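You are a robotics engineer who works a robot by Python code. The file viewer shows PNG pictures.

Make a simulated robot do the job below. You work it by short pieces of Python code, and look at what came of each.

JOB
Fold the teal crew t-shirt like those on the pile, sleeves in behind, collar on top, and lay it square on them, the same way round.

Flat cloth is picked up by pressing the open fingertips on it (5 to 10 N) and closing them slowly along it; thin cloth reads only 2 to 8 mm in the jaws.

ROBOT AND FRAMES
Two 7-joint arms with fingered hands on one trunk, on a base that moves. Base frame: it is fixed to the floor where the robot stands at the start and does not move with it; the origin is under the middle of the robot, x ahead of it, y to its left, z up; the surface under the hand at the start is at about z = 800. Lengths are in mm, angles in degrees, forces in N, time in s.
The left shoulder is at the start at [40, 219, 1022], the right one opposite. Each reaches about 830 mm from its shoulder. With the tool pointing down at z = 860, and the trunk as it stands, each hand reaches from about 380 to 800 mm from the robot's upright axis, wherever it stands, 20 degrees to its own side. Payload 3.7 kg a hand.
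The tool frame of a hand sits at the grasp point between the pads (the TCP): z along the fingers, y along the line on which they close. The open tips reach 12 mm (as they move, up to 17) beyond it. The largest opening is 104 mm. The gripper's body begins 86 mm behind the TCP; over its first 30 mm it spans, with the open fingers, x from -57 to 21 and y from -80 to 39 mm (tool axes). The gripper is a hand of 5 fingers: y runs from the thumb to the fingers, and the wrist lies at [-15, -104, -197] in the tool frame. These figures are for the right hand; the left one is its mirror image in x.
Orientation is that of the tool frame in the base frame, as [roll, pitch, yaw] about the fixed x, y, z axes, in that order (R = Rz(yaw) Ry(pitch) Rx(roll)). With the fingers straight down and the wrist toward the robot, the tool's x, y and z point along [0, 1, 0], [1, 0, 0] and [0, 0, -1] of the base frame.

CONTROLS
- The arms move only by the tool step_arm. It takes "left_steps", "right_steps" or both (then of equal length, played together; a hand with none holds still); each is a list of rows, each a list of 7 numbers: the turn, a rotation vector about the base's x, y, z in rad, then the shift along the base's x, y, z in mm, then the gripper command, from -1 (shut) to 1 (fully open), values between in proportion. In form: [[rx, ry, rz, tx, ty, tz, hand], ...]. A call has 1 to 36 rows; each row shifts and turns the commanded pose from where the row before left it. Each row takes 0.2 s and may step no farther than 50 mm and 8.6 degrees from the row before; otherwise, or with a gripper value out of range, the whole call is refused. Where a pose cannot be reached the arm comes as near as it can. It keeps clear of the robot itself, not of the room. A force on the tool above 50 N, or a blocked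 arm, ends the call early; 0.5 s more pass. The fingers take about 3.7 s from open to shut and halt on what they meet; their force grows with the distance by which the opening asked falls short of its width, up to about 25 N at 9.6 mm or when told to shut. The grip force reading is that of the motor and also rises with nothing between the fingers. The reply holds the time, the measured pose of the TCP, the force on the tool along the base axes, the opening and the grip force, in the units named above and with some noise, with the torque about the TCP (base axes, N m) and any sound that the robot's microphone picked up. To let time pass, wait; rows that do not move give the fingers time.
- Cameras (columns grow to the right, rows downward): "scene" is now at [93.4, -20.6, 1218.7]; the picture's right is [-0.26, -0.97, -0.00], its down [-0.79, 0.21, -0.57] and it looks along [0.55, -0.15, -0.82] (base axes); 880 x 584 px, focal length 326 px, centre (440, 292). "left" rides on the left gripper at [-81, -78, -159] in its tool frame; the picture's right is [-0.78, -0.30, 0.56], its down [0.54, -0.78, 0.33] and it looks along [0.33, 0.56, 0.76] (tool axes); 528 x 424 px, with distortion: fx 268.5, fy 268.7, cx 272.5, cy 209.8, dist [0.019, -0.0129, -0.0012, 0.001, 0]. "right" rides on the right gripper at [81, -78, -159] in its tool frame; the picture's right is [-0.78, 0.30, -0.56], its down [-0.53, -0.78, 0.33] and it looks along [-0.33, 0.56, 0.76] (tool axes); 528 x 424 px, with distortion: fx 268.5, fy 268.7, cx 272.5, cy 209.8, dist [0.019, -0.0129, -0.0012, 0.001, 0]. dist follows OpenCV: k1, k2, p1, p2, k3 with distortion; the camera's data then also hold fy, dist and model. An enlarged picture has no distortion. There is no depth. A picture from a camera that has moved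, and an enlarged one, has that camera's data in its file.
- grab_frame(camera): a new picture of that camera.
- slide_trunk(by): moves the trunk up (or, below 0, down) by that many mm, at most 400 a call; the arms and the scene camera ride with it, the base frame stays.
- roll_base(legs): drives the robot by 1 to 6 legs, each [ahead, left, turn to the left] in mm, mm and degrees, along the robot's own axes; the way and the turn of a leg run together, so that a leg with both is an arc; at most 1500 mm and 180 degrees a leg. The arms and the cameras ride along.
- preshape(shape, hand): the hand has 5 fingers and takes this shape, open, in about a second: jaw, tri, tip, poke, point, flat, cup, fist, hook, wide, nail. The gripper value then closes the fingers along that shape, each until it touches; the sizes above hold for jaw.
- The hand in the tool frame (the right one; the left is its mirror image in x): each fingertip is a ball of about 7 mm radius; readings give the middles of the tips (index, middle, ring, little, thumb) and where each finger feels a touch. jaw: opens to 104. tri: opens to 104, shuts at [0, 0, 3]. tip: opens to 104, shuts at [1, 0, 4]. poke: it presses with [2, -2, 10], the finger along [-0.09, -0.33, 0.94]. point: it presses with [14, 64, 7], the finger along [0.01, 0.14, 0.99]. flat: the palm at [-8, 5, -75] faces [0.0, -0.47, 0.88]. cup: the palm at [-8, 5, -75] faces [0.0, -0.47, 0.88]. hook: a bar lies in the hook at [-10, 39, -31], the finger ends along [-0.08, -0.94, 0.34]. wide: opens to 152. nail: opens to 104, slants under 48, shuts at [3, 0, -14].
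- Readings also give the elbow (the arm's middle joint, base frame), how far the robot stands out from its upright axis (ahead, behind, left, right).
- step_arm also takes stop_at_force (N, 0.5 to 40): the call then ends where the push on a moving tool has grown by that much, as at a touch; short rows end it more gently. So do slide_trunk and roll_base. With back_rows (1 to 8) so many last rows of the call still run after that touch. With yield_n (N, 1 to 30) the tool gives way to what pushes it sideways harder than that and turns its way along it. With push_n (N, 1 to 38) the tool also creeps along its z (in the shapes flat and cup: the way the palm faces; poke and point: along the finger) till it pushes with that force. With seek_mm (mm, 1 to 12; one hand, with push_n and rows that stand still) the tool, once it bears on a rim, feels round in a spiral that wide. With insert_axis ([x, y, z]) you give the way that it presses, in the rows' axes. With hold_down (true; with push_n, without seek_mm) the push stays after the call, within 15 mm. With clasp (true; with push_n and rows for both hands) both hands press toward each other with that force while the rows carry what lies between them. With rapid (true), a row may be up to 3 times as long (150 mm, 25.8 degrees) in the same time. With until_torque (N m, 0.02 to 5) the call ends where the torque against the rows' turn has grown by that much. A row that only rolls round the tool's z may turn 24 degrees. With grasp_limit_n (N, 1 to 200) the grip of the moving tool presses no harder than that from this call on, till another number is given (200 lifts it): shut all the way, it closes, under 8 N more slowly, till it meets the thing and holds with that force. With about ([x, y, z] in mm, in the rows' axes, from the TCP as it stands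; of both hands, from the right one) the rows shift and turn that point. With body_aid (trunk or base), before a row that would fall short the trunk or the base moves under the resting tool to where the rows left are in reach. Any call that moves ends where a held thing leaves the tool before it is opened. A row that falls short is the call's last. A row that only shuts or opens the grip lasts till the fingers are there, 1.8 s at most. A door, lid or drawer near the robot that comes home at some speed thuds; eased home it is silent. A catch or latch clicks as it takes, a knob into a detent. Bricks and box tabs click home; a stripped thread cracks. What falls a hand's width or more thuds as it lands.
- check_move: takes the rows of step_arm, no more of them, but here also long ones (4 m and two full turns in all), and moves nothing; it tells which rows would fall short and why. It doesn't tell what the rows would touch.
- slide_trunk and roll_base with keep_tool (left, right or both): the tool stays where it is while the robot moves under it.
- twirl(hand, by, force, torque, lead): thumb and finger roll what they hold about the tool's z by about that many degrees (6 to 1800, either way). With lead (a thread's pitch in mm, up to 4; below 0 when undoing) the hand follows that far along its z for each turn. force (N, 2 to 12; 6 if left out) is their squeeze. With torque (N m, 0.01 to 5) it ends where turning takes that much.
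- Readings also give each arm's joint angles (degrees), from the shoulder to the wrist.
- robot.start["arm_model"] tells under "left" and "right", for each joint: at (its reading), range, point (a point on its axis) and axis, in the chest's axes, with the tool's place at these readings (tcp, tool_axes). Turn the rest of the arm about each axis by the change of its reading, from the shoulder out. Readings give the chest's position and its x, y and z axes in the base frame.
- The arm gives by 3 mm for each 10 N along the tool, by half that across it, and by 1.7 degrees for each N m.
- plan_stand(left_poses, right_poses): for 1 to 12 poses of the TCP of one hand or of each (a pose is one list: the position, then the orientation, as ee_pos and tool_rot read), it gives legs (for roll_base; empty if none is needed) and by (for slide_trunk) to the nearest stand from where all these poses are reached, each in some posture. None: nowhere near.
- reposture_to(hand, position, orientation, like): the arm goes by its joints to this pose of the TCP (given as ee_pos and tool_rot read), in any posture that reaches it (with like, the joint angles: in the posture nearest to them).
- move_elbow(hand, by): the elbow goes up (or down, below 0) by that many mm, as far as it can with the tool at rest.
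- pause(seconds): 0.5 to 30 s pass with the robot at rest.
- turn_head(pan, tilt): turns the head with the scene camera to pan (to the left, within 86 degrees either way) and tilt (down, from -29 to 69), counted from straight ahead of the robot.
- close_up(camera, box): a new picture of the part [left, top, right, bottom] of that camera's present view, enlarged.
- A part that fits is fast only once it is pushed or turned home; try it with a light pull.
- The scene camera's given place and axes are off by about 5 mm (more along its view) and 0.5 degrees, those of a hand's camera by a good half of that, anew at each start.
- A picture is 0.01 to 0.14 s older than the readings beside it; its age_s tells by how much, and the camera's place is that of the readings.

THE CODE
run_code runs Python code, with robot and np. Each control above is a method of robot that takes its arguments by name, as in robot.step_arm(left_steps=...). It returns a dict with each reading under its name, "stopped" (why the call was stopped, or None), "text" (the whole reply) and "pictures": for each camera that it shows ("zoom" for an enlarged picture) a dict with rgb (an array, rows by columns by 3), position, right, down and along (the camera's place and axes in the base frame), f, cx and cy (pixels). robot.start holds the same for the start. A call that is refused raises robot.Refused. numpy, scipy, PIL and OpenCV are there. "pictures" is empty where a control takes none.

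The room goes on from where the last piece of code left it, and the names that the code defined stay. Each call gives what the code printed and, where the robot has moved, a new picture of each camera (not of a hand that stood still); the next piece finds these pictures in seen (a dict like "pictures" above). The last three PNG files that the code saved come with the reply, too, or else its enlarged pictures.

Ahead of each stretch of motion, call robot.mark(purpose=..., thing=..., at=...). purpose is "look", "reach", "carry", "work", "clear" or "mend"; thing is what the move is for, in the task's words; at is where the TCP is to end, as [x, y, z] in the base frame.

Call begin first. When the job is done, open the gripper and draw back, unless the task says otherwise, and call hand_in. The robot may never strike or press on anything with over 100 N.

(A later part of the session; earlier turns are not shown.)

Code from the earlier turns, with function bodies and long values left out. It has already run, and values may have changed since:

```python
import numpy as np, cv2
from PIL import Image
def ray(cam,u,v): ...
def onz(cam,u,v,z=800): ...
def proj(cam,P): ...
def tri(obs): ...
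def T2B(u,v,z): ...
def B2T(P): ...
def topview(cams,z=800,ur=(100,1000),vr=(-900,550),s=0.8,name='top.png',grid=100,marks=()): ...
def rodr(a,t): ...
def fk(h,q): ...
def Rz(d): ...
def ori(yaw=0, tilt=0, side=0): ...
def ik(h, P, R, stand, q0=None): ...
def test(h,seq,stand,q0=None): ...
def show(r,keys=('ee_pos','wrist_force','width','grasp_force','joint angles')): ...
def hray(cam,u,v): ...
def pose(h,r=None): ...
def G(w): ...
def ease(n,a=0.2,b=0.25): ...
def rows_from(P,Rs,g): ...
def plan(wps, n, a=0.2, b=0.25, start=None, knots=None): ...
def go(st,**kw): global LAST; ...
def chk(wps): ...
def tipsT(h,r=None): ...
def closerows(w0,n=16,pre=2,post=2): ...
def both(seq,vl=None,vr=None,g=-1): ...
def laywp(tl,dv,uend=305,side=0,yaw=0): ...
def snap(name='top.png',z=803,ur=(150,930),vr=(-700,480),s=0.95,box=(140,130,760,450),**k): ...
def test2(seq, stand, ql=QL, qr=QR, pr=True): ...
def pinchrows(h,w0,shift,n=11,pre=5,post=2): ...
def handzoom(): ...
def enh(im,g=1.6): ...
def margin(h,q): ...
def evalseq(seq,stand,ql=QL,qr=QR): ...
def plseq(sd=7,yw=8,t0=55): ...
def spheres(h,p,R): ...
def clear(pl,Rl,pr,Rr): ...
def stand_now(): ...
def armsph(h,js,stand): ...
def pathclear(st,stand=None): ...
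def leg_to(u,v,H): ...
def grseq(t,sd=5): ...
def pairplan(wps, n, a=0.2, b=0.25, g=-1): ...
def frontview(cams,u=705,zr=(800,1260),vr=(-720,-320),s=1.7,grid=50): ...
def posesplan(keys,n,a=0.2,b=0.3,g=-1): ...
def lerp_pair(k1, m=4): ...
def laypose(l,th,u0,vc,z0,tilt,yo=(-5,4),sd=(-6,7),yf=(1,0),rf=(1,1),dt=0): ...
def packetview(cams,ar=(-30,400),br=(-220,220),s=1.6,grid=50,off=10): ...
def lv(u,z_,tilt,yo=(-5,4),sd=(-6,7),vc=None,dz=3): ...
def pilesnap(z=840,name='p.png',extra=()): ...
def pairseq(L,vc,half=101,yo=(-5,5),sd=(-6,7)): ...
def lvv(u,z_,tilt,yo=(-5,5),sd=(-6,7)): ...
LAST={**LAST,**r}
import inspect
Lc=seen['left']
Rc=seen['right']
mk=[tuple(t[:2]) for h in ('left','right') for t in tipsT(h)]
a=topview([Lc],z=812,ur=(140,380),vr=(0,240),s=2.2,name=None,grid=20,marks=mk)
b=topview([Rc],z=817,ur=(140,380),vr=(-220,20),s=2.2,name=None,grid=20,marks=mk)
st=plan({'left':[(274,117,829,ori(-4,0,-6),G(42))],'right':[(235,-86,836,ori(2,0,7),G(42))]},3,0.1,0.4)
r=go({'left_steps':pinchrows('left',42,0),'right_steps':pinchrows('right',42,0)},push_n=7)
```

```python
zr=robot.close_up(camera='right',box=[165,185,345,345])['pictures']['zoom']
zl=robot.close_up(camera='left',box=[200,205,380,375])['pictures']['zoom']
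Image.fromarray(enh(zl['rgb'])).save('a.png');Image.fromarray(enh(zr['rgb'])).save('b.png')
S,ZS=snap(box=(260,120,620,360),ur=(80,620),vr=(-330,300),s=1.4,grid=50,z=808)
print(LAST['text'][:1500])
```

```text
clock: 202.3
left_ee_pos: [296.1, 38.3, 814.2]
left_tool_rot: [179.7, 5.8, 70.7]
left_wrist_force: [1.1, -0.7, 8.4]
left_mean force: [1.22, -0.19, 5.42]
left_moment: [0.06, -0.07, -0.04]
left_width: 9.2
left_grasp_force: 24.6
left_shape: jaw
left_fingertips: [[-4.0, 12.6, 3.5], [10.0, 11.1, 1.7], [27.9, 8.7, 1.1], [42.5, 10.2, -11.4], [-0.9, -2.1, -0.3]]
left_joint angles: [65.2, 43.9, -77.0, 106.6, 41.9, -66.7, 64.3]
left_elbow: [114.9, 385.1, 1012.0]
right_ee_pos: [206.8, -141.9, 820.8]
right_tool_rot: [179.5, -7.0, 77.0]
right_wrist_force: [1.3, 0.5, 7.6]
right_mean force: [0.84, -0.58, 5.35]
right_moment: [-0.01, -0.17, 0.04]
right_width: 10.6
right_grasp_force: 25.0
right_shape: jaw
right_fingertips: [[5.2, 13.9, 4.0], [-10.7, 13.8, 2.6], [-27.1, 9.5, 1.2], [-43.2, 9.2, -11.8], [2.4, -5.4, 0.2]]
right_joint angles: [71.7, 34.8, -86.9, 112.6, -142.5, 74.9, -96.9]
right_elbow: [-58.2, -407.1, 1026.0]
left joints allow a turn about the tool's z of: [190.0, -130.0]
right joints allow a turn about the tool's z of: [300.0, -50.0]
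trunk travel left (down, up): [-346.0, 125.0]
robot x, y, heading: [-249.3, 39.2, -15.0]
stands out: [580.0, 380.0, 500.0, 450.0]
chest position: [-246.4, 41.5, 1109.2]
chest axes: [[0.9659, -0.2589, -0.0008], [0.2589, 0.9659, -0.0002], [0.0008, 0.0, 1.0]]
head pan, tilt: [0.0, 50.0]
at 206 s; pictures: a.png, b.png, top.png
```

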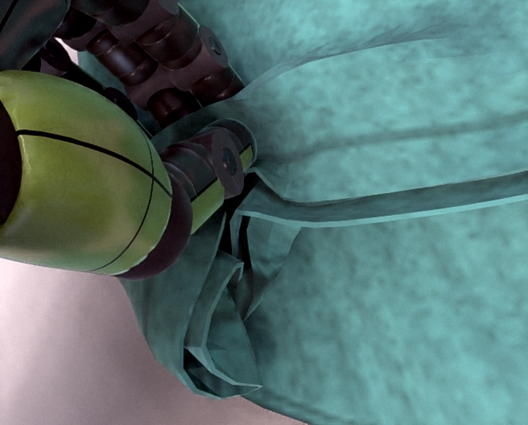

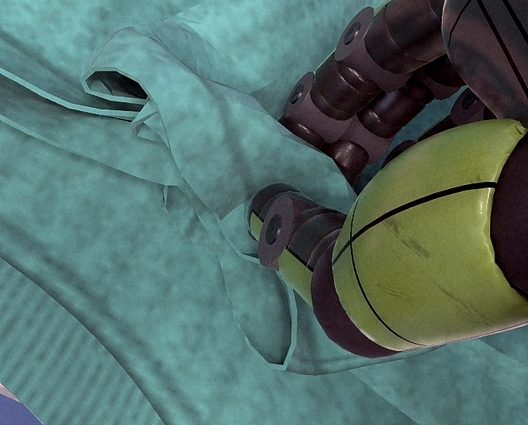

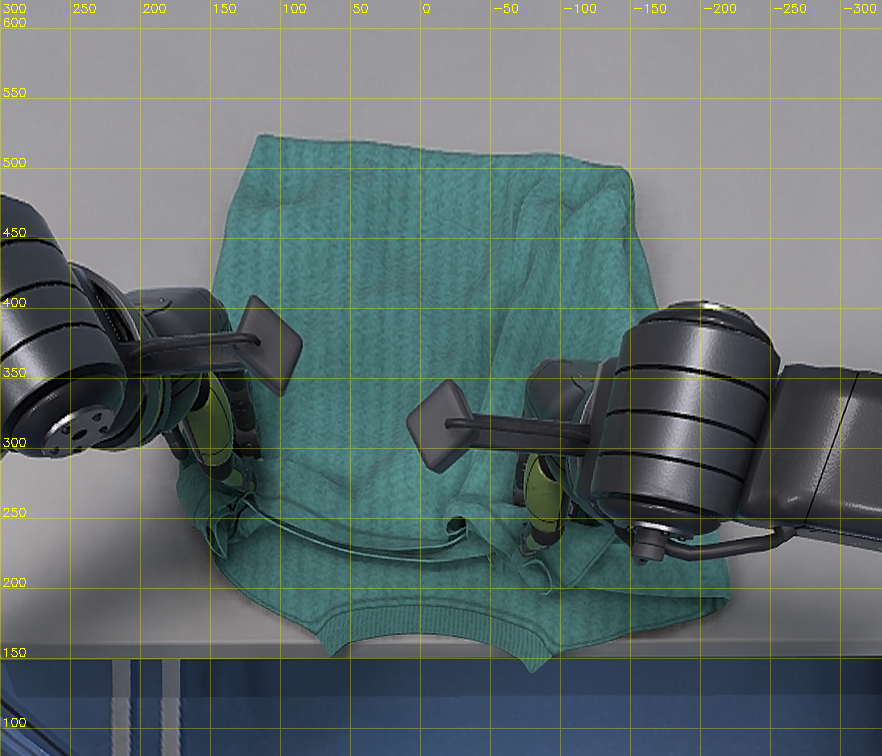

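```python
def dragrows(d,rot,n,g,a=0.25,b=0.3):
    s=np.diff(ease(n,a,b));D=T2B(d[0],d[1],0)-T2B(0,0,0)
    return [[0,0,float(np.radians(rot)*k),*[float(x) for x in D*k],g] for k in s]
robot.mark(purpose='mend',thing='teal crew t-shirt (slide it toward the table edge)',at=[float(x) for x in T2B(217,115,814)])
r=go({'left_steps':dragrows((-59,0),3.5,7,-1),'right_steps':dragrows((-47,0),3.5,7,-1)},push_n=5)
S,ZS=snap(box=(260,120,620,400),ur=(50,590),vr=(-330,300),s=1.4,grid=50,z=808)
```

```text
stopped: None clock 207.8
left T [216.  114.7 815.6] y [ 1.   -0.01  0.01] z [ 0.   -0.1  -0.99] F [ 2.  -0.7  5.2] w 6.7 g 24.7 q [ 62.  48. -77. 120.  36. -75.  75.]
right T [189.8 -83.6 821.4] y [1.   0.09 0.01] z [-0.01  0.12 -0.99] F [1.2 0.  5.1] w 9.4 g 25.1 q [  71.   38.  -88.  122. -144.   78.  -94.]
base [-250.9  -27.5] 0.2 chest z 1109.1 out [520.0, 380.0, 510.0, 460.0]
at 209 s; pictures: scene, right, left, top.png
```

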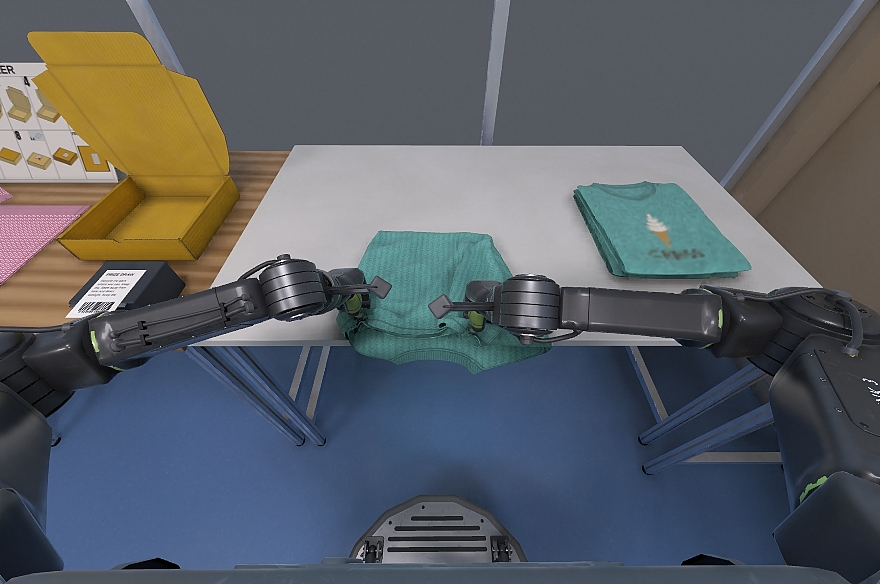

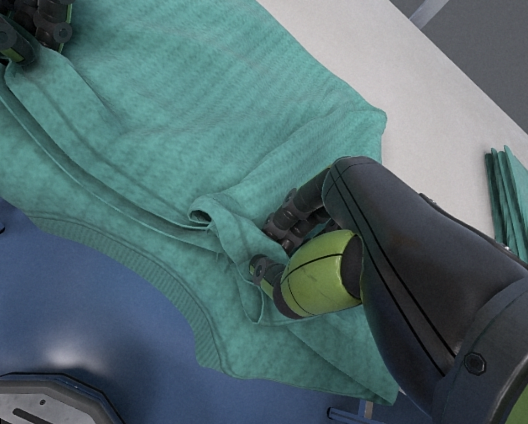

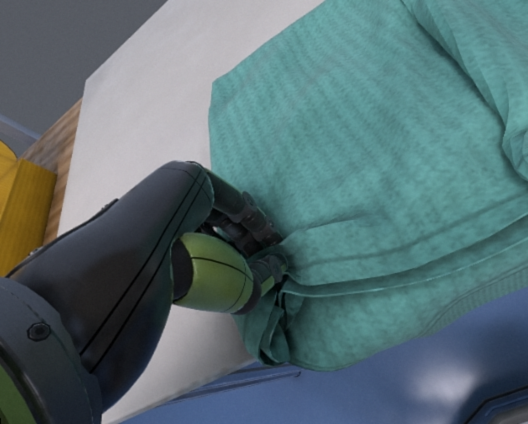

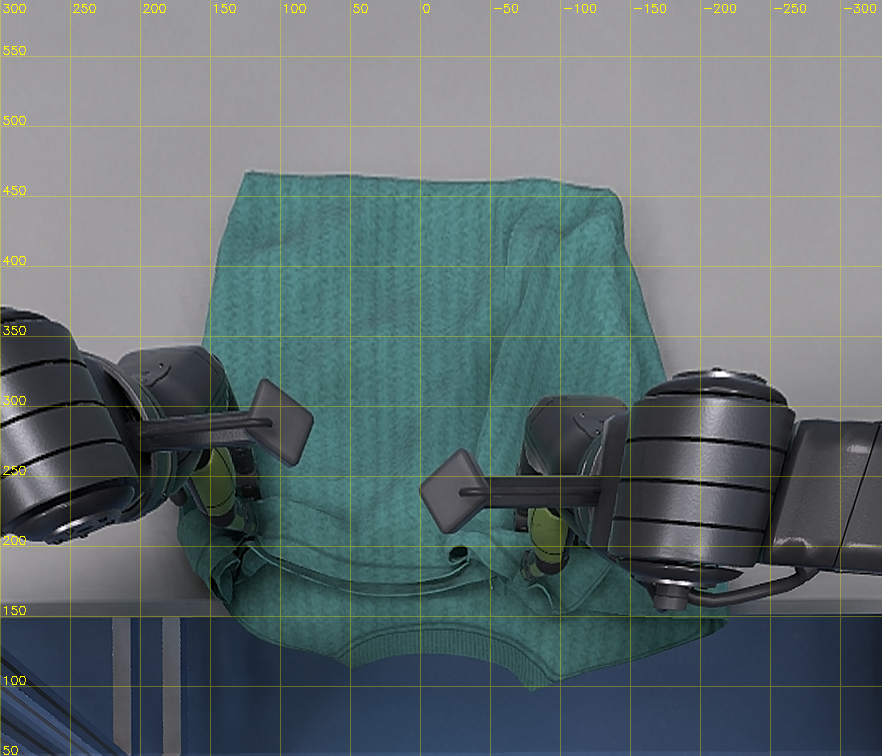

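```python
robot.mark(purpose='mend',thing='teal crew t-shirt (open the hem half)',at=[float(x) for x in T2B(310,120,915)])
st=plan({'left':[(228,115,840,ori(-1,0,-6),-1),(310,122,918,ori(0,0,-4),-1)],
         'right':[(202,-92,846,ori(6,0,7),-1),(290,-140,924,ori(10,0,4),-1)]},8,0.3,0.3)
r=go(st)
z=robot.close_up(camera='scene',box=[300,190,600,390])['pictures']['zoom'];Image.fromarray(enh(z['rgb'],1.3)).save('z.png')
```

```text
stopped: None clock 210.7
left T [308.6 120.3 915.8] y [ 1.   -0.   -0.01] z [-0.01 -0.07 -1.  ] F [ 0.1 -4.1 -0.1] w 4.6 g 25.0 q [ 76.  40. -71. 102.  53. -80.  60.]
right T [ 288.9 -138.7  921.9] y [ 0.98  0.18 -0.  ] z [-0.01  0.07 -1.  ] F [ 0.   4.1 -0.2] w 6.4 g 24.5 q [  84.   42.  -80.  105. -121.   72. -123.]
base [-250.9  -27.5] 0.2 chest z 1108.3 out [610.0, 380.0, 480.0, 490.0]
at 212 s; pictures: scene, right, left, z.png
```

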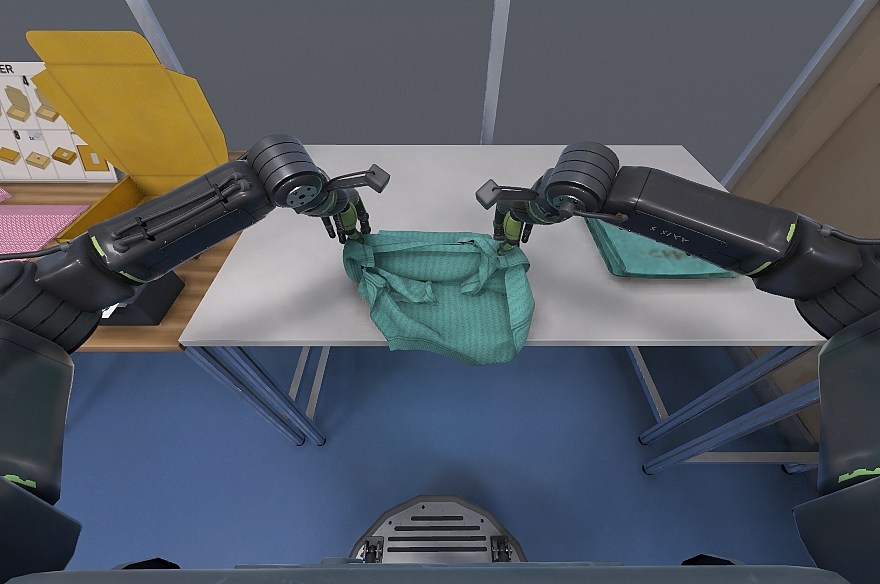

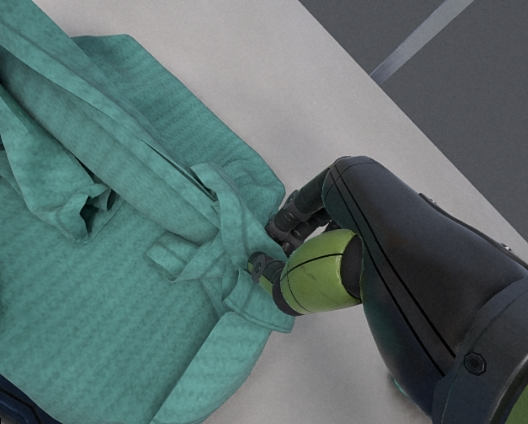

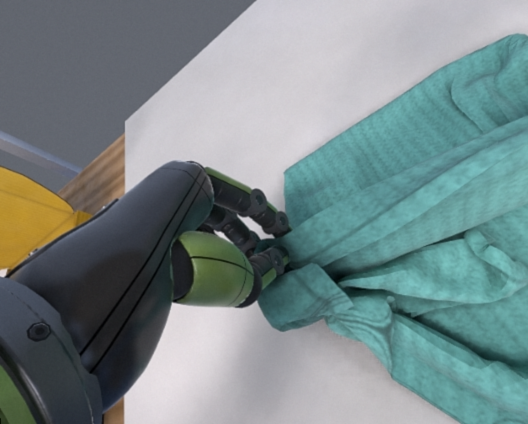

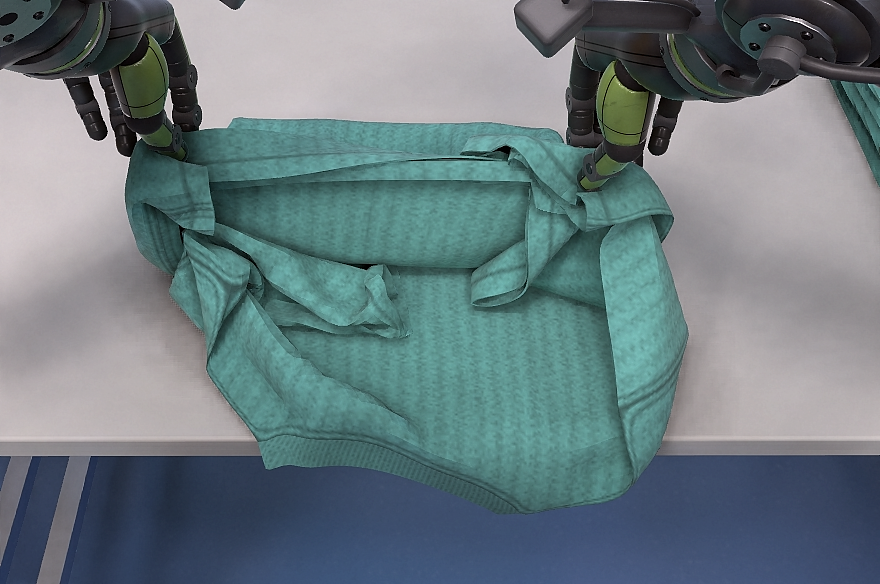

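```python
st=plan({'left':[(228,110,845,ori(-3,0,-6),-1),(205,106,823,ori(-4,0,-6),-1)],
         'right':[(220,-112,868,ori(8,0,7),-1),(195,-100,850,ori(8,0,7),-1)]},8,0.3,0.35)
print(pathclear(st))
robot.mark(purpose='mend',thing='teal crew t-shirt (lay the caught sleeves back)',at=[float(x) for x in T2B(205,106,823)])
r=go(st)
z=robot.close_up(camera='scene',box=[300,200,600,400])['pictures']['zoom'];Image.fromarray(enh(z['rgb'],1.3)).save('z.png')
```

```text
[(84, 0, 0), (81, 0, 0), (76, 0, 0), (70, 0, 0), (63, 0, 0), (56, 0, 0), (50, 0, 0), (48, 0, 0)]
stopped: None clock 214.2
left T [205.2 108.2 822.4] y [ 1.   -0.07  0.  ] z [-0.   -0.1  -0.99] F [1.  0.4 1.3] w 1.2 g 25.5 q [ 62.  49. -77. 123.  38. -74.  73.]
right T [ 195.  -101.2  849.1] y [ 0.99  0.14 -0.  ] z [-0.02  0.11 -0.99] F [ 0.1 -0.2  0. ] w 6.4 g 25.4 q [  74.   42.  -85.  124. -138.   76. -101.]
base [-250.9  -27.5] 0.2 chest z 1107.9 out [510.0, 380.0, 520.0, 480.0]
at 215 s; pictures: scene, right, left, z.png
```

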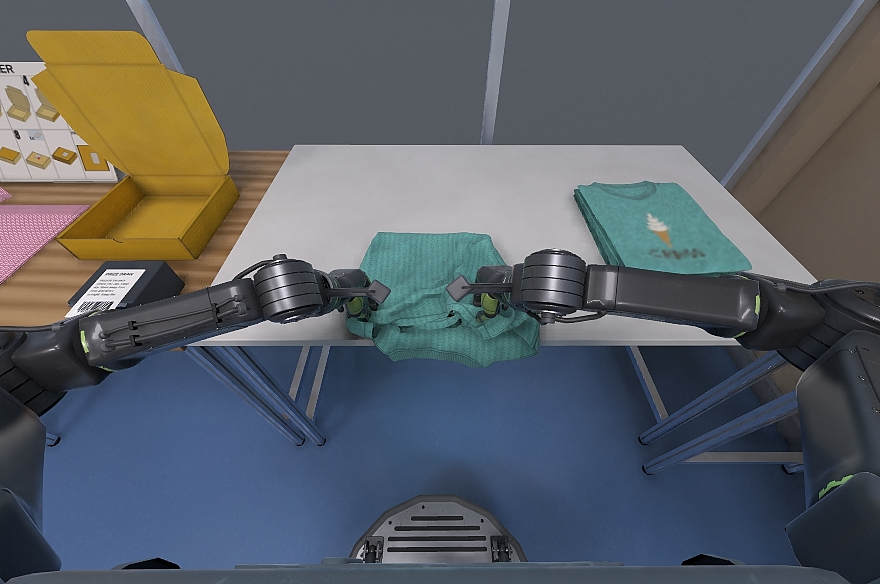

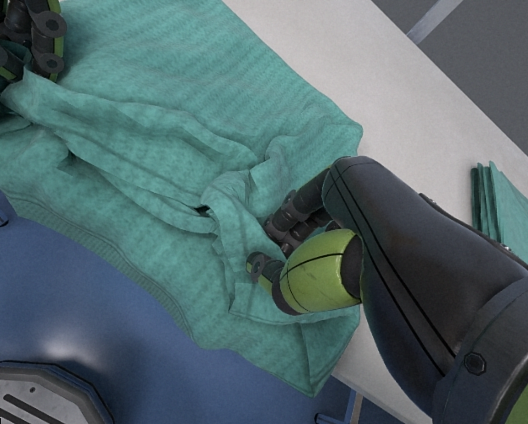

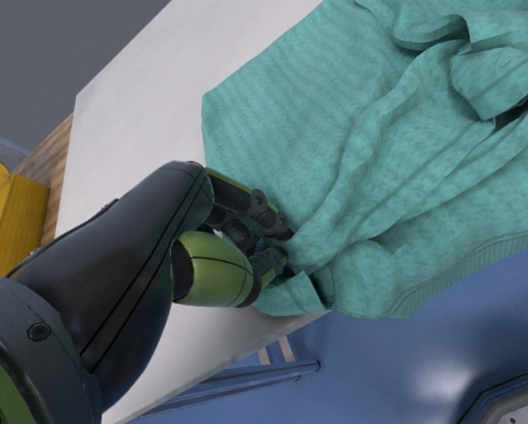

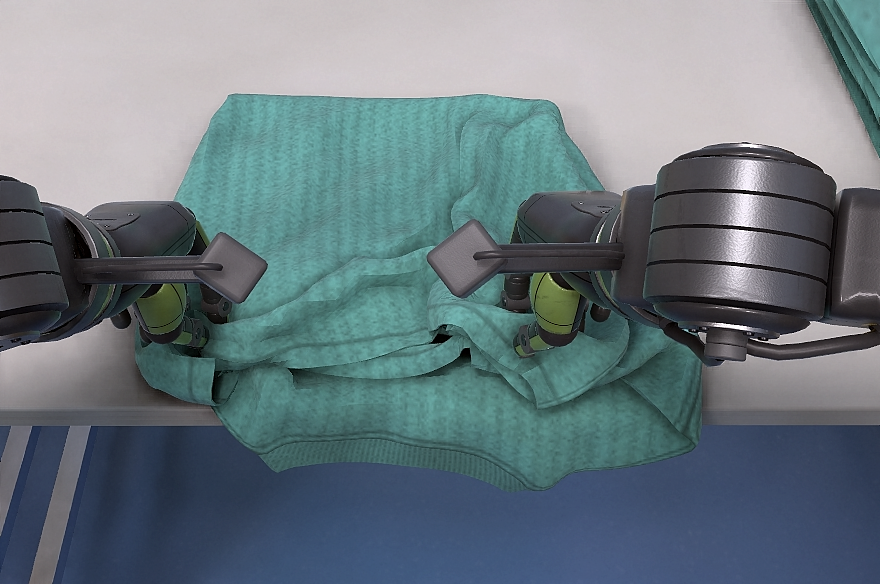

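```python
st=plan({'left':[(205,108,825,ori(-4,0,-6),G(24)),(203,108,834,ori(-4,0,-6),G(36)),(190,104,868,ori(-10,8,-6),G(44))]},9,0.0,0.2,knots=np.array([0,0.45,0.68,1.0]))
print(pathclear(st))
r=go(st)
z=robot.close_up(camera='scene',box=[320,230,560,390])['pictures']['zoom'];Image.fromarray(enh(z['rgb'],1.3)).save('z.png')
zr=robot.close_up(camera='right',box=[0,40,330,340])['pictures']['zoom'];Image.fromarray(enh(zr['rgb'],1.3)).save('b.png')
```

```text
[(50, 0, 0), (50, 0, 0), (49, 0, 0), (49, 0, 0), (48, 0, 0), (48, 0, 0), (51, 0, 0), (55, 0, 0), (57, 0, 0)]
stopped: None clock 217.0
left T [189.7 104.  867.7] y [ 0.98 -0.16  0.14] z [ 0.12 -0.12 -0.98] F [ 0.7  0.1 -0.4] w 43.0 g 0.2 q [ 63.  53. -74. 132.  34. -74.  72.]
right T [ 195.1 -101.4  849.2] y [ 0.99  0.14 -0.  ] z [-0.02  0.11 -0.99] F [-0.2 -0.1  0. ] w 4.1 g 25.3 q [  74.   42.  -85.  124. -138.   76. -101.]
base [-250.9  -27.5] 0.2 chest z 1107.8 out [500.0, 380.0, 530.0, 480.0]
at 217 s; pictures: scene, left, z.png, b.png
```

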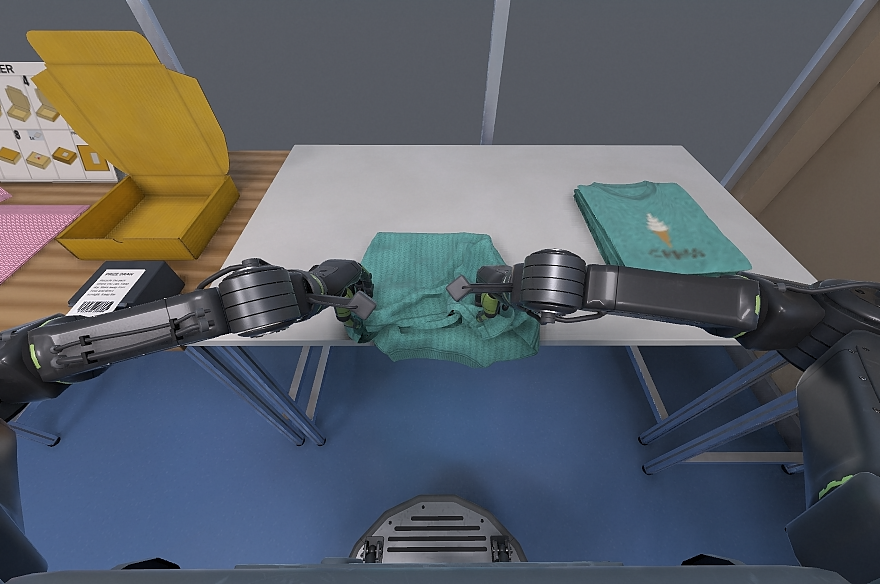

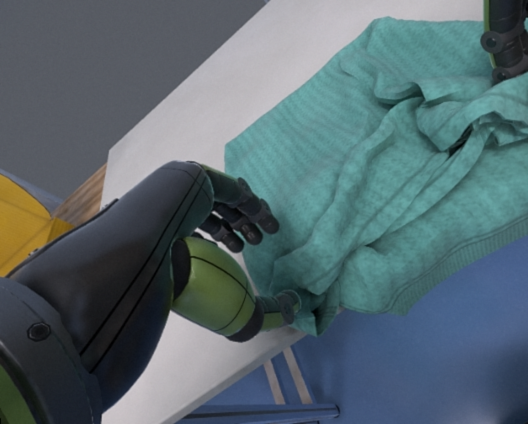

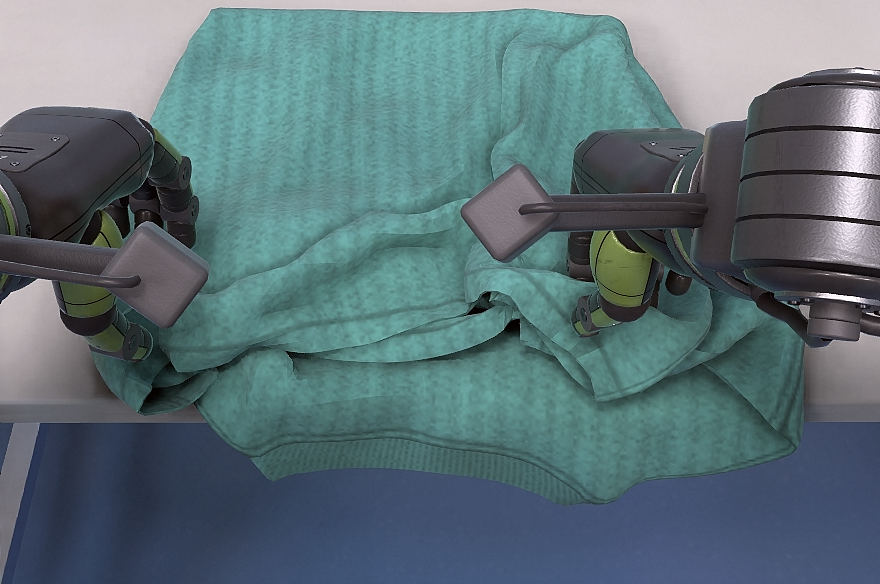

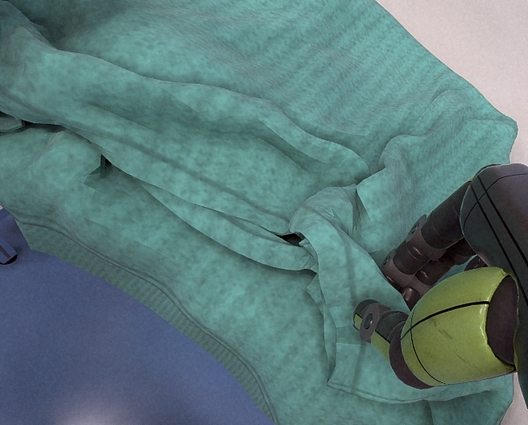

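```python
for t in (40,50):
  for yw in (-10,-20,-30):
    for (u,v,z_) in ((160,50,850),(230,35,838),(230,85,850)):
        q,e,ea,js=ik('left',T2B(u,v,z_),ori(yw,t,-4),stand_now(),LAST['left_joint angles'])
        print(t,yw,(u,v,z_),round(e),round(ea),q.round(0),round(clear(T2B(u,v,z_),ori(yw,t,-4),T2B(205,-110,890),ori(12,0,7))[0]))
```

```text
40 -10 (160, 50, 850) 0 0 [ 43.  44. -88. 137. -32. -81.  89.] 121
40 -10 (230, 35, 838) 0 0 [ 47.  39. -85. 124. -26. -72.  90.] 103
40 -10 (230, 85, 850) 0 0 [ 46.  50. -80. 128. -24. -66.  91.] 125
40 -20 (160, 50, 850) 0 0 [ 41.  52. -84. 137. -30. -63.  88.] 121
40 -20 (230, 35, 838) 0 0 [ 44.  45. -79. 124. -24. -55.  87.] 103
40 -20 (230, 85, 850) 0 0 [ 42.  55. -74. 127. -22. -48.  88.] 147
40 -30 (160, 50, 850) 0 0 [ 37.  57. -77. 135. -26. -45.  85.] 121
40 -30 (230, 35, 838) 0 0 [ 39.  49. -71. 121. -18. -38.  79.] 104
40 -30 (230, 85, 850) 0 0 [ 36.  58. -64. 123. -15. -30.  79.] 151
50 -10 (160, 50, 850) 0 0 [ 41.  44. -94. 133. -49. -81.  96.] 121
50 -10 (230, 35, 838) 0 0 [ 46.  39. -90. 120. -43. -73.  99.] 103
50 -10 (230, 85, 850) 0 0 [ 44.  49. -86. 125. -43. -67. 101.] 151
50 -20 (160, 50, 850) 0 0 [ 39.  51. -90. 133. -50. -64. 100.] 121
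50 -20 (230, 35, 838) 0 0 [ 43.  45. -85. 120. -44. -56. 101.] 105
50 -20 (230, 85, 850) 0 0 [ 41.  55. -81. 124. -45. -50. 105.] 151
50 -30 (160, 50, 850) 0 0 [ 37.  58. -85. 132. -53. -47. 105.] 121
50 -30 (230, 35, 838) 0 0 [ 36.  49. -73. 118. -46. -36. 101.] 106
50 -30 (230, 85, 850) 0 0 [  9.  46. -36. 120. -21. -18.  66.] 151
at 217 s; pictures: none, as the robot has not moved
```

```python
st=plan({'left':[(168,84,872,ori(-10,25,-5),G(44)),(152,52,858,ori(-10,45,-4),G(44))],
         'right':[(198,-106,872,ori(10,0,7),-1),(204,-114,895,ori(12,0,7),-1)]},8,0.25,0.3)
print(pathclear(st))
robot.mark(purpose='mend',thing='teal crew t-shirt (hem edge, left)',at=[float(x) for x in T2B(230,50,840)])
r=go(st)
z=robot.close_up(camera='scene',box=[320,230,560,390])['pictures']['zoom'];Image.fromarray(enh(z['rgb'],1.3)).save('z.png')
```

```text
[(58, 0, 0), (64, 0, 0), (78, 0, 0), (95, 0, 0), (116, 0, 0), (131, 9, 9), (129, 9, 9), (128, 9, 9)]
stopped: None clock 219.5
left T [152.8  52.6 857.6] y [ 0.71 -0.07  0.7 ] z [ 0.69 -0.17 -0.71] F [ 0.3 -0.   0. ] w 43.2 g 0.1 q [ 40.  44. -90. 138. -42. -82.  90.]
right T [ 204.1 -114.5  894.4] y [ 0.98  0.2  -0.01] z [-0.03  0.12 -0.99] F [-0.2 -0.1 -0.5] w 4.1 g 24.6 q [  79.   45.  -82.  123. -128.   74. -109.]
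base [-250.9  -27.5] 0.2 chest z 1108.9 out [500.0, 380.0, 490.0, 500.0]
at 220 s; pictures: scene, right, left, z.png
```

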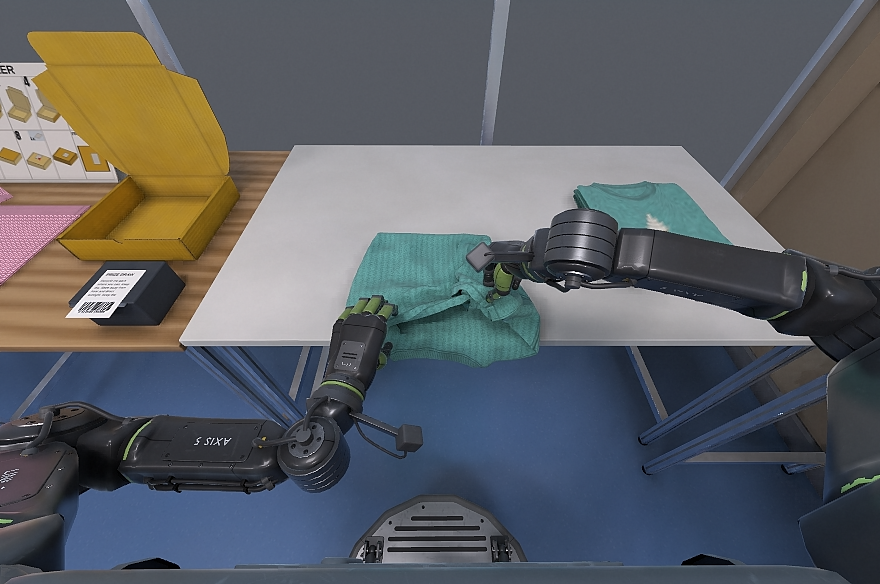

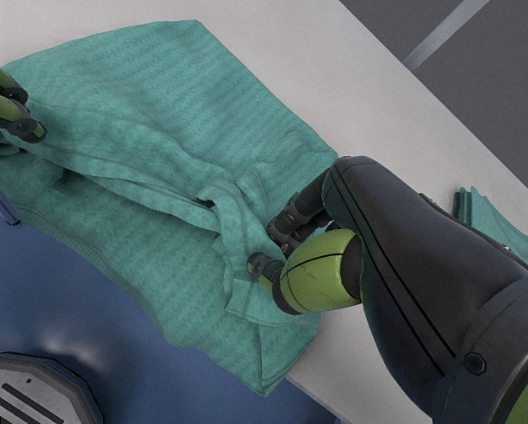

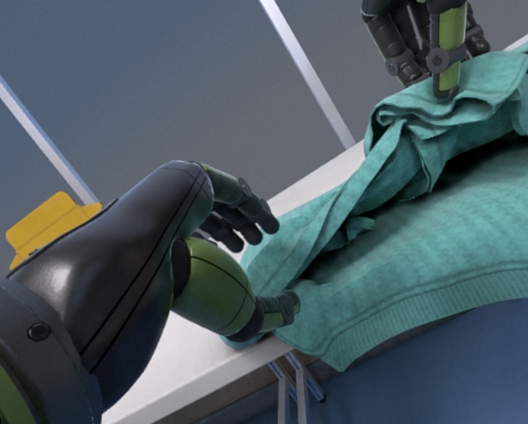

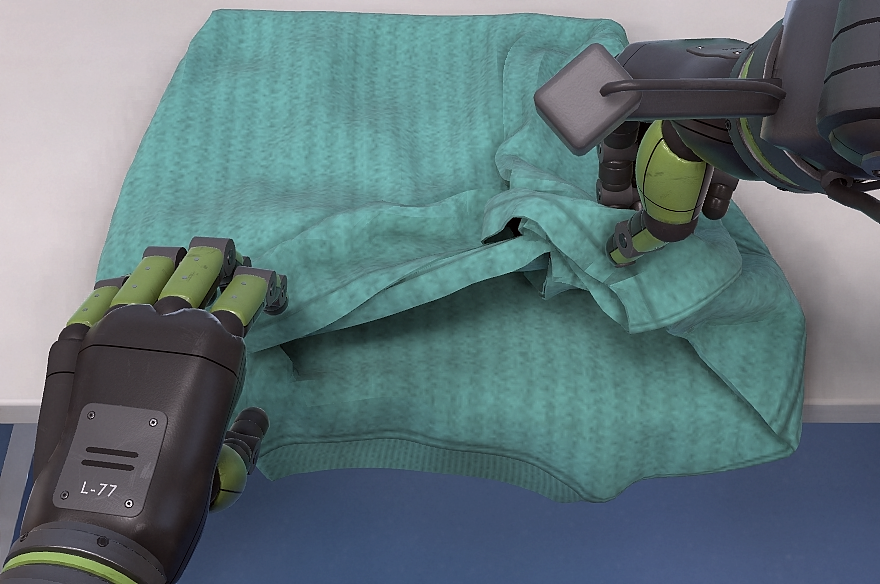

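```python
zl=robot.close_up(camera='left',box=[250,110,470,330])['pictures']['zoom']
zs=robot.close_up(camera='scene',box=[365,265,505,358])['pictures']['zoom']
Image.fromarray(enh(zl['rgb'],1.3)).resize((zl['rgb'].shape[1]*2,zl['rgb'].shape[0]*2),Image.BICUBIC).save('a.png');Image.fromarray(enh(zs['rgb'],1.3)).save('b.png')
print(zl['rgb'].shape,zs['rgb'].shape, B2T(zl['position']),B2T(zs['position']))
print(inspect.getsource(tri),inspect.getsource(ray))
```

```text
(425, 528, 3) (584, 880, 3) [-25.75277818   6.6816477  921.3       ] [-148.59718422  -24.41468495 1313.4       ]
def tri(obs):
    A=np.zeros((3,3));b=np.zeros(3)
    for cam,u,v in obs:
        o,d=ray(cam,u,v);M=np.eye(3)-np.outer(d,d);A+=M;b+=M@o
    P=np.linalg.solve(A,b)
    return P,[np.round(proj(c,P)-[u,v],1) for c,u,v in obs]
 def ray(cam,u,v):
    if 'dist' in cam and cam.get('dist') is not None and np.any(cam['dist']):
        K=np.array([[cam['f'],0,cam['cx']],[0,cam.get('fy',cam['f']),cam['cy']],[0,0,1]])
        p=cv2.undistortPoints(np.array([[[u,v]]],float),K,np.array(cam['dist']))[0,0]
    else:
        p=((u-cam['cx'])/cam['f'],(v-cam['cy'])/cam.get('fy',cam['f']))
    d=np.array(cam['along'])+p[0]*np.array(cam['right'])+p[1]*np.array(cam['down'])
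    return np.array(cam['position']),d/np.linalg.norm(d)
at 220 s; pictures: a.png, b.png
```

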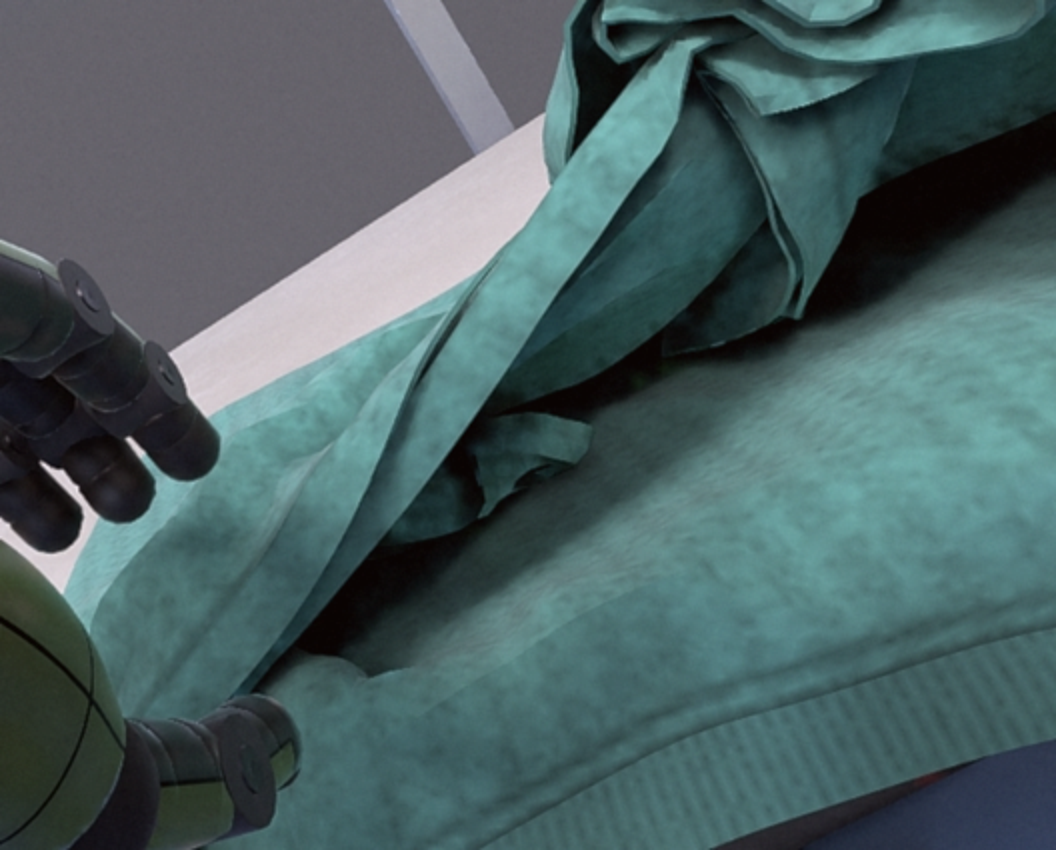

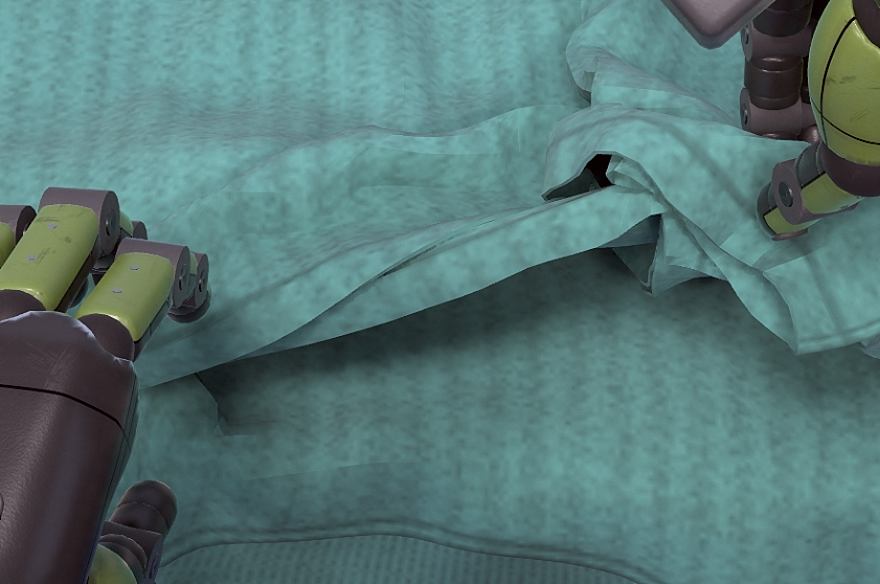

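```python
def curvetri(camA,ptsA,camB,polyB,rng=(100,600)):
    polyB=np.array(polyB,float);t=np.linspace(0,len(polyB)-1,400);pb=np.c_[np.interp(t,range(len(polyB)),polyB[:,0]),np.interp(t,range(len(polyB)),polyB[:,1])]
    for p in ptsA:
        o,d=ray(camA,*p);P=o+np.linspace(*rng,1000)[:,None]*d;q=proj(camB,P)
        D=np.linalg.norm(q[:,None]-pb[None],axis=2).min(1);i=np.nanargmin(D);print(p,B2T(P[i]).round(0),D[i].round(1),q[i].round(0))
curvetri(zl,np.array([(660,150),(560,290),(480,410),(380,540),(300,640),(260,685)])/2,zs,[(660,213),(600,245),(520,270),(430,305),(340,333),(240,358),(195,374),(140,390)])
print(tri([(zl,365/2,678/2),(zs,222,435)]),B2T(tri([(zl,365/2,678/2),(zs,222,435)])[0]))
print(B2T(tri([(zl,795/2,318/2),(zs,650,293)])[0]))
for zz in (803,810): print([B2T(onz(zl,x/2,y/2,zz)).round(0) for x,y in ((590,440),(490,515),(390,545),(300,652),(365,678))])
print(tipsT('left'))
```

```text
[330.  75.] [203. -69. 870.] 0.2 [637. 225.]
[280. 145.] [197. -36. 857.] 0.4 [517. 271.]
[240. 205.] [193.  -8. 845.] 0.4 [419. 309.]
[190. 270.] [191.  25. 831.] 0.3 [305. 342.]
[150. 320.] [188.  52. 821.] 0.2 [213. 368.]
[130.  342.5] [186.  65. 818.] 0.3 [170. 381.]
(array([175.23508101,  -1.3927261 , 815.93875973]), [array([-7.5,  4.5]), array([12.6, -1.2])]) [169.4699013   44.6007383  815.93875973]
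[217.32511057 -79.00870993 817.42431515]
[array([246., -32., 803.]), array([237.,   1., 803.]), array([253.,  28., 803.]), array([222.,  61., 803.]), array([194.,  45., 803.])]
[array([230., -30., 810.]), array([221.,   1., 810.]), array([236.,  27., 810.]), array([207.,  57., 810.]), array([181.,  43., 810.])]
[array([174.58371277,  43.50937362, 875.79091475]), array([177.79675448,  59.93724006, 874.30714687]), array([178.04560766,  76.22300385, 876.2076652 ]), array([173.62260763,  94.84257346, 884.74573865]), array([134.09714683,  54.52577479, 834.33627829])]
at 220 s; pictures: none, as the robot has not moved
```

```python
Rl=ori(-8,45,-4)
def tcp_for_thumb(T,R,w,h='left'):
    return B2T(T2B(*T)-R@np.array([0,-(w/2+8),2.2]))
wp=[(*tcp_for_thumb(T,Rl,w),Rl,G(w)) for T,w in (((165,20,820),44),((203,14,818),44),((209,42,829),42),((212,78,837),38))]
print(np.round([w[:3] for w in wp]))
st=plan({'left':wp},14,0.2,0.2)
print(pathclear(st))
r=go(st)
zl=robot.close_up(camera='left',box=[200,160,420,380])['pictures']['zoom'];Image.fromarray(enh(zl['rgb'],1.3)).resize((1056,850),Image.BICUBIC).save('a.png')
```

```text
[[185.  19. 843.]
 [223.  13. 841.]
 [228.  41. 851.]
 [230.  77. 858.]]
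[(126, 9, 9), (119, 9, 9), (109, 9, 9), (99, 7, 9), (92, 7, 9), (87, 7, 9), (85, 7, 9), (85, 7, 9), (98, 7, 9), (113, 7, 9), (123, 0, 0), (126, 0, 0), (129, 0, 0), (130, 0, 0)]
stopped: None clock 222.7
left T [229.5  77.  857.4] y [ 0.71 -0.05  0.7 ] z [ 0.69 -0.15 -0.71] F [ 0.5 -0.2 -0.2] w 38.9 g 0.1 q [ 45.  46. -84. 128. -32. -72.  94.]
right T [ 203.9 -114.6  894.8] y [ 0.98  0.2  -0.01] z [-0.03  0.12 -0.99] F [ 0.1  0.1 -0.4] w 4.1 g 24.9 q [  79.   45.  -81.  123. -127.   74. -109.]
base [-250.9  -27.5] 0.2 chest z 1108.4 out [520.0, 380.0, 500.0, 500.0]
at 223 s; pictures: scene, left, a.png
```

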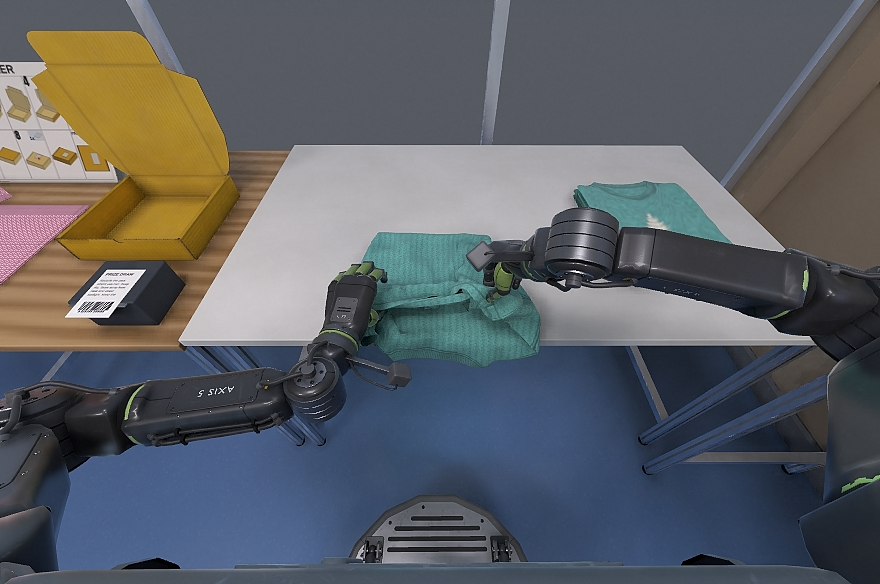

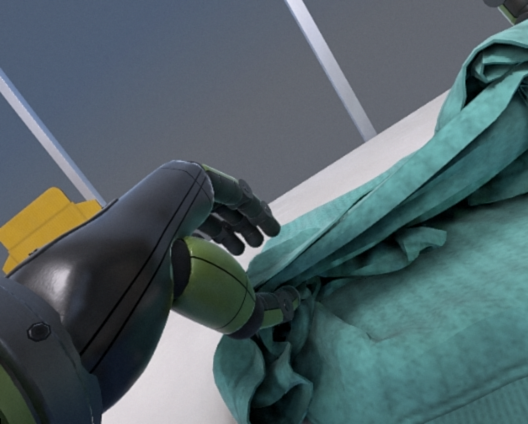

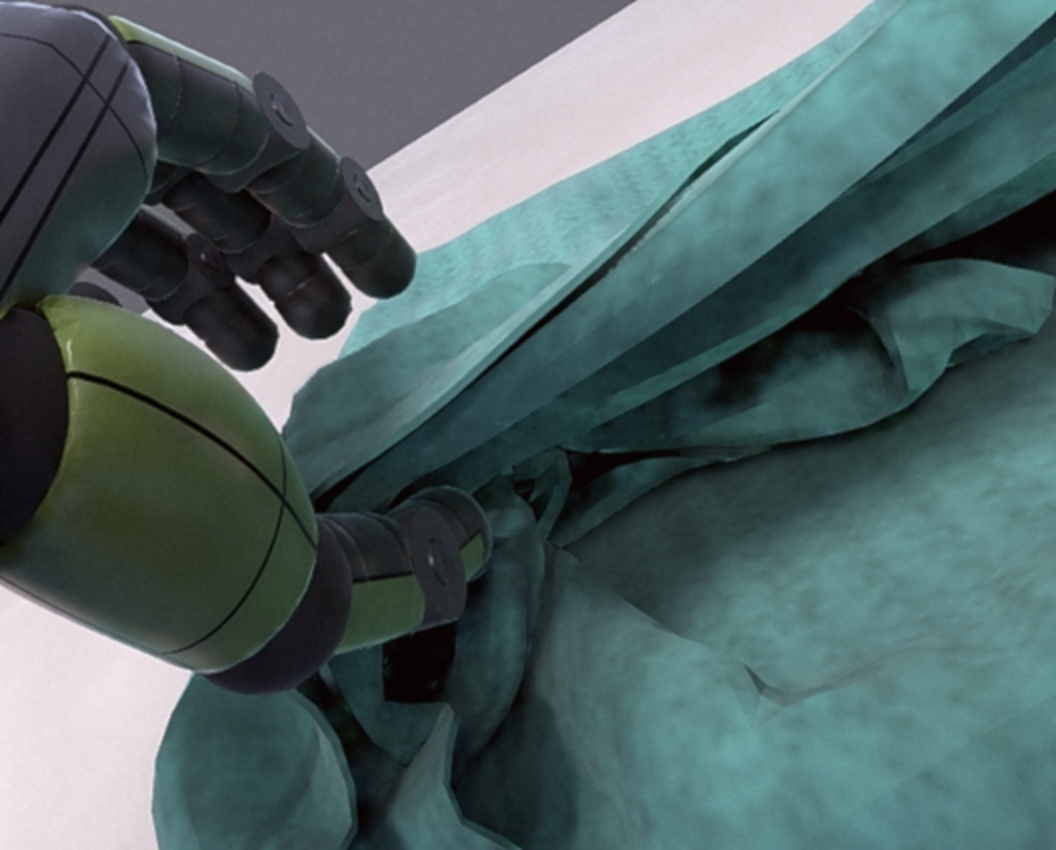

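```python
st=plan({'left':[(229.5,77,857.4,Rl,G(20)),(228,77,858,Rl,-1)],
         'right':[(201,-106,862,ori(9,0,7),-1),(198,-98,834,ori(6,0,7),-1)]},9,0.1,0.2,knots=np.array([0,.5,1.]))
for k in st: st[k]+=[[0,0,0,0,0,0,-1]]
print(pathclear(st))
r=go(st)
zl=robot.close_up(camera='left',box=[200,160,420,380])['pictures']['zoom'];Image.fromarray(enh(zl['rgb'],1.3)).resize((1056,850),Image.BICUBIC).save('a.png')
```

```text
[(125, 0, 0), (117, 0, 0), (108, 0, 0), (100, 0, 0), (93, 0, 0), (86, 0, 0), (79, 0, 0), (74, 0, 0), (72, 0, 0), (72, 0, 0)]
stopped: None clock 225.2
left T [228.4  77.2 858.3] y [ 0.71 -0.05  0.7 ] z [ 0.69 -0.15 -0.71] F [ 0.2 -0.   0. ] w 0.0 g 22.9 q [ 45.  47. -84. 128. -32. -72.  94.]
right T [197.9 -98.3 833.8] y [0.99 0.11 0.  ] z [-0.01  0.12 -0.99] F [-0.4 -0.1  0.6] w 4.1 g 25.3 q [  72.   41.  -86.  122. -141.   76.  -98.]
base [-250.9  -27.5] 0.2 chest z 1108.4 out [500.0, 380.0, 500.0, 480.0]
at 226 s; pictures: scene, right, left, a.png
```

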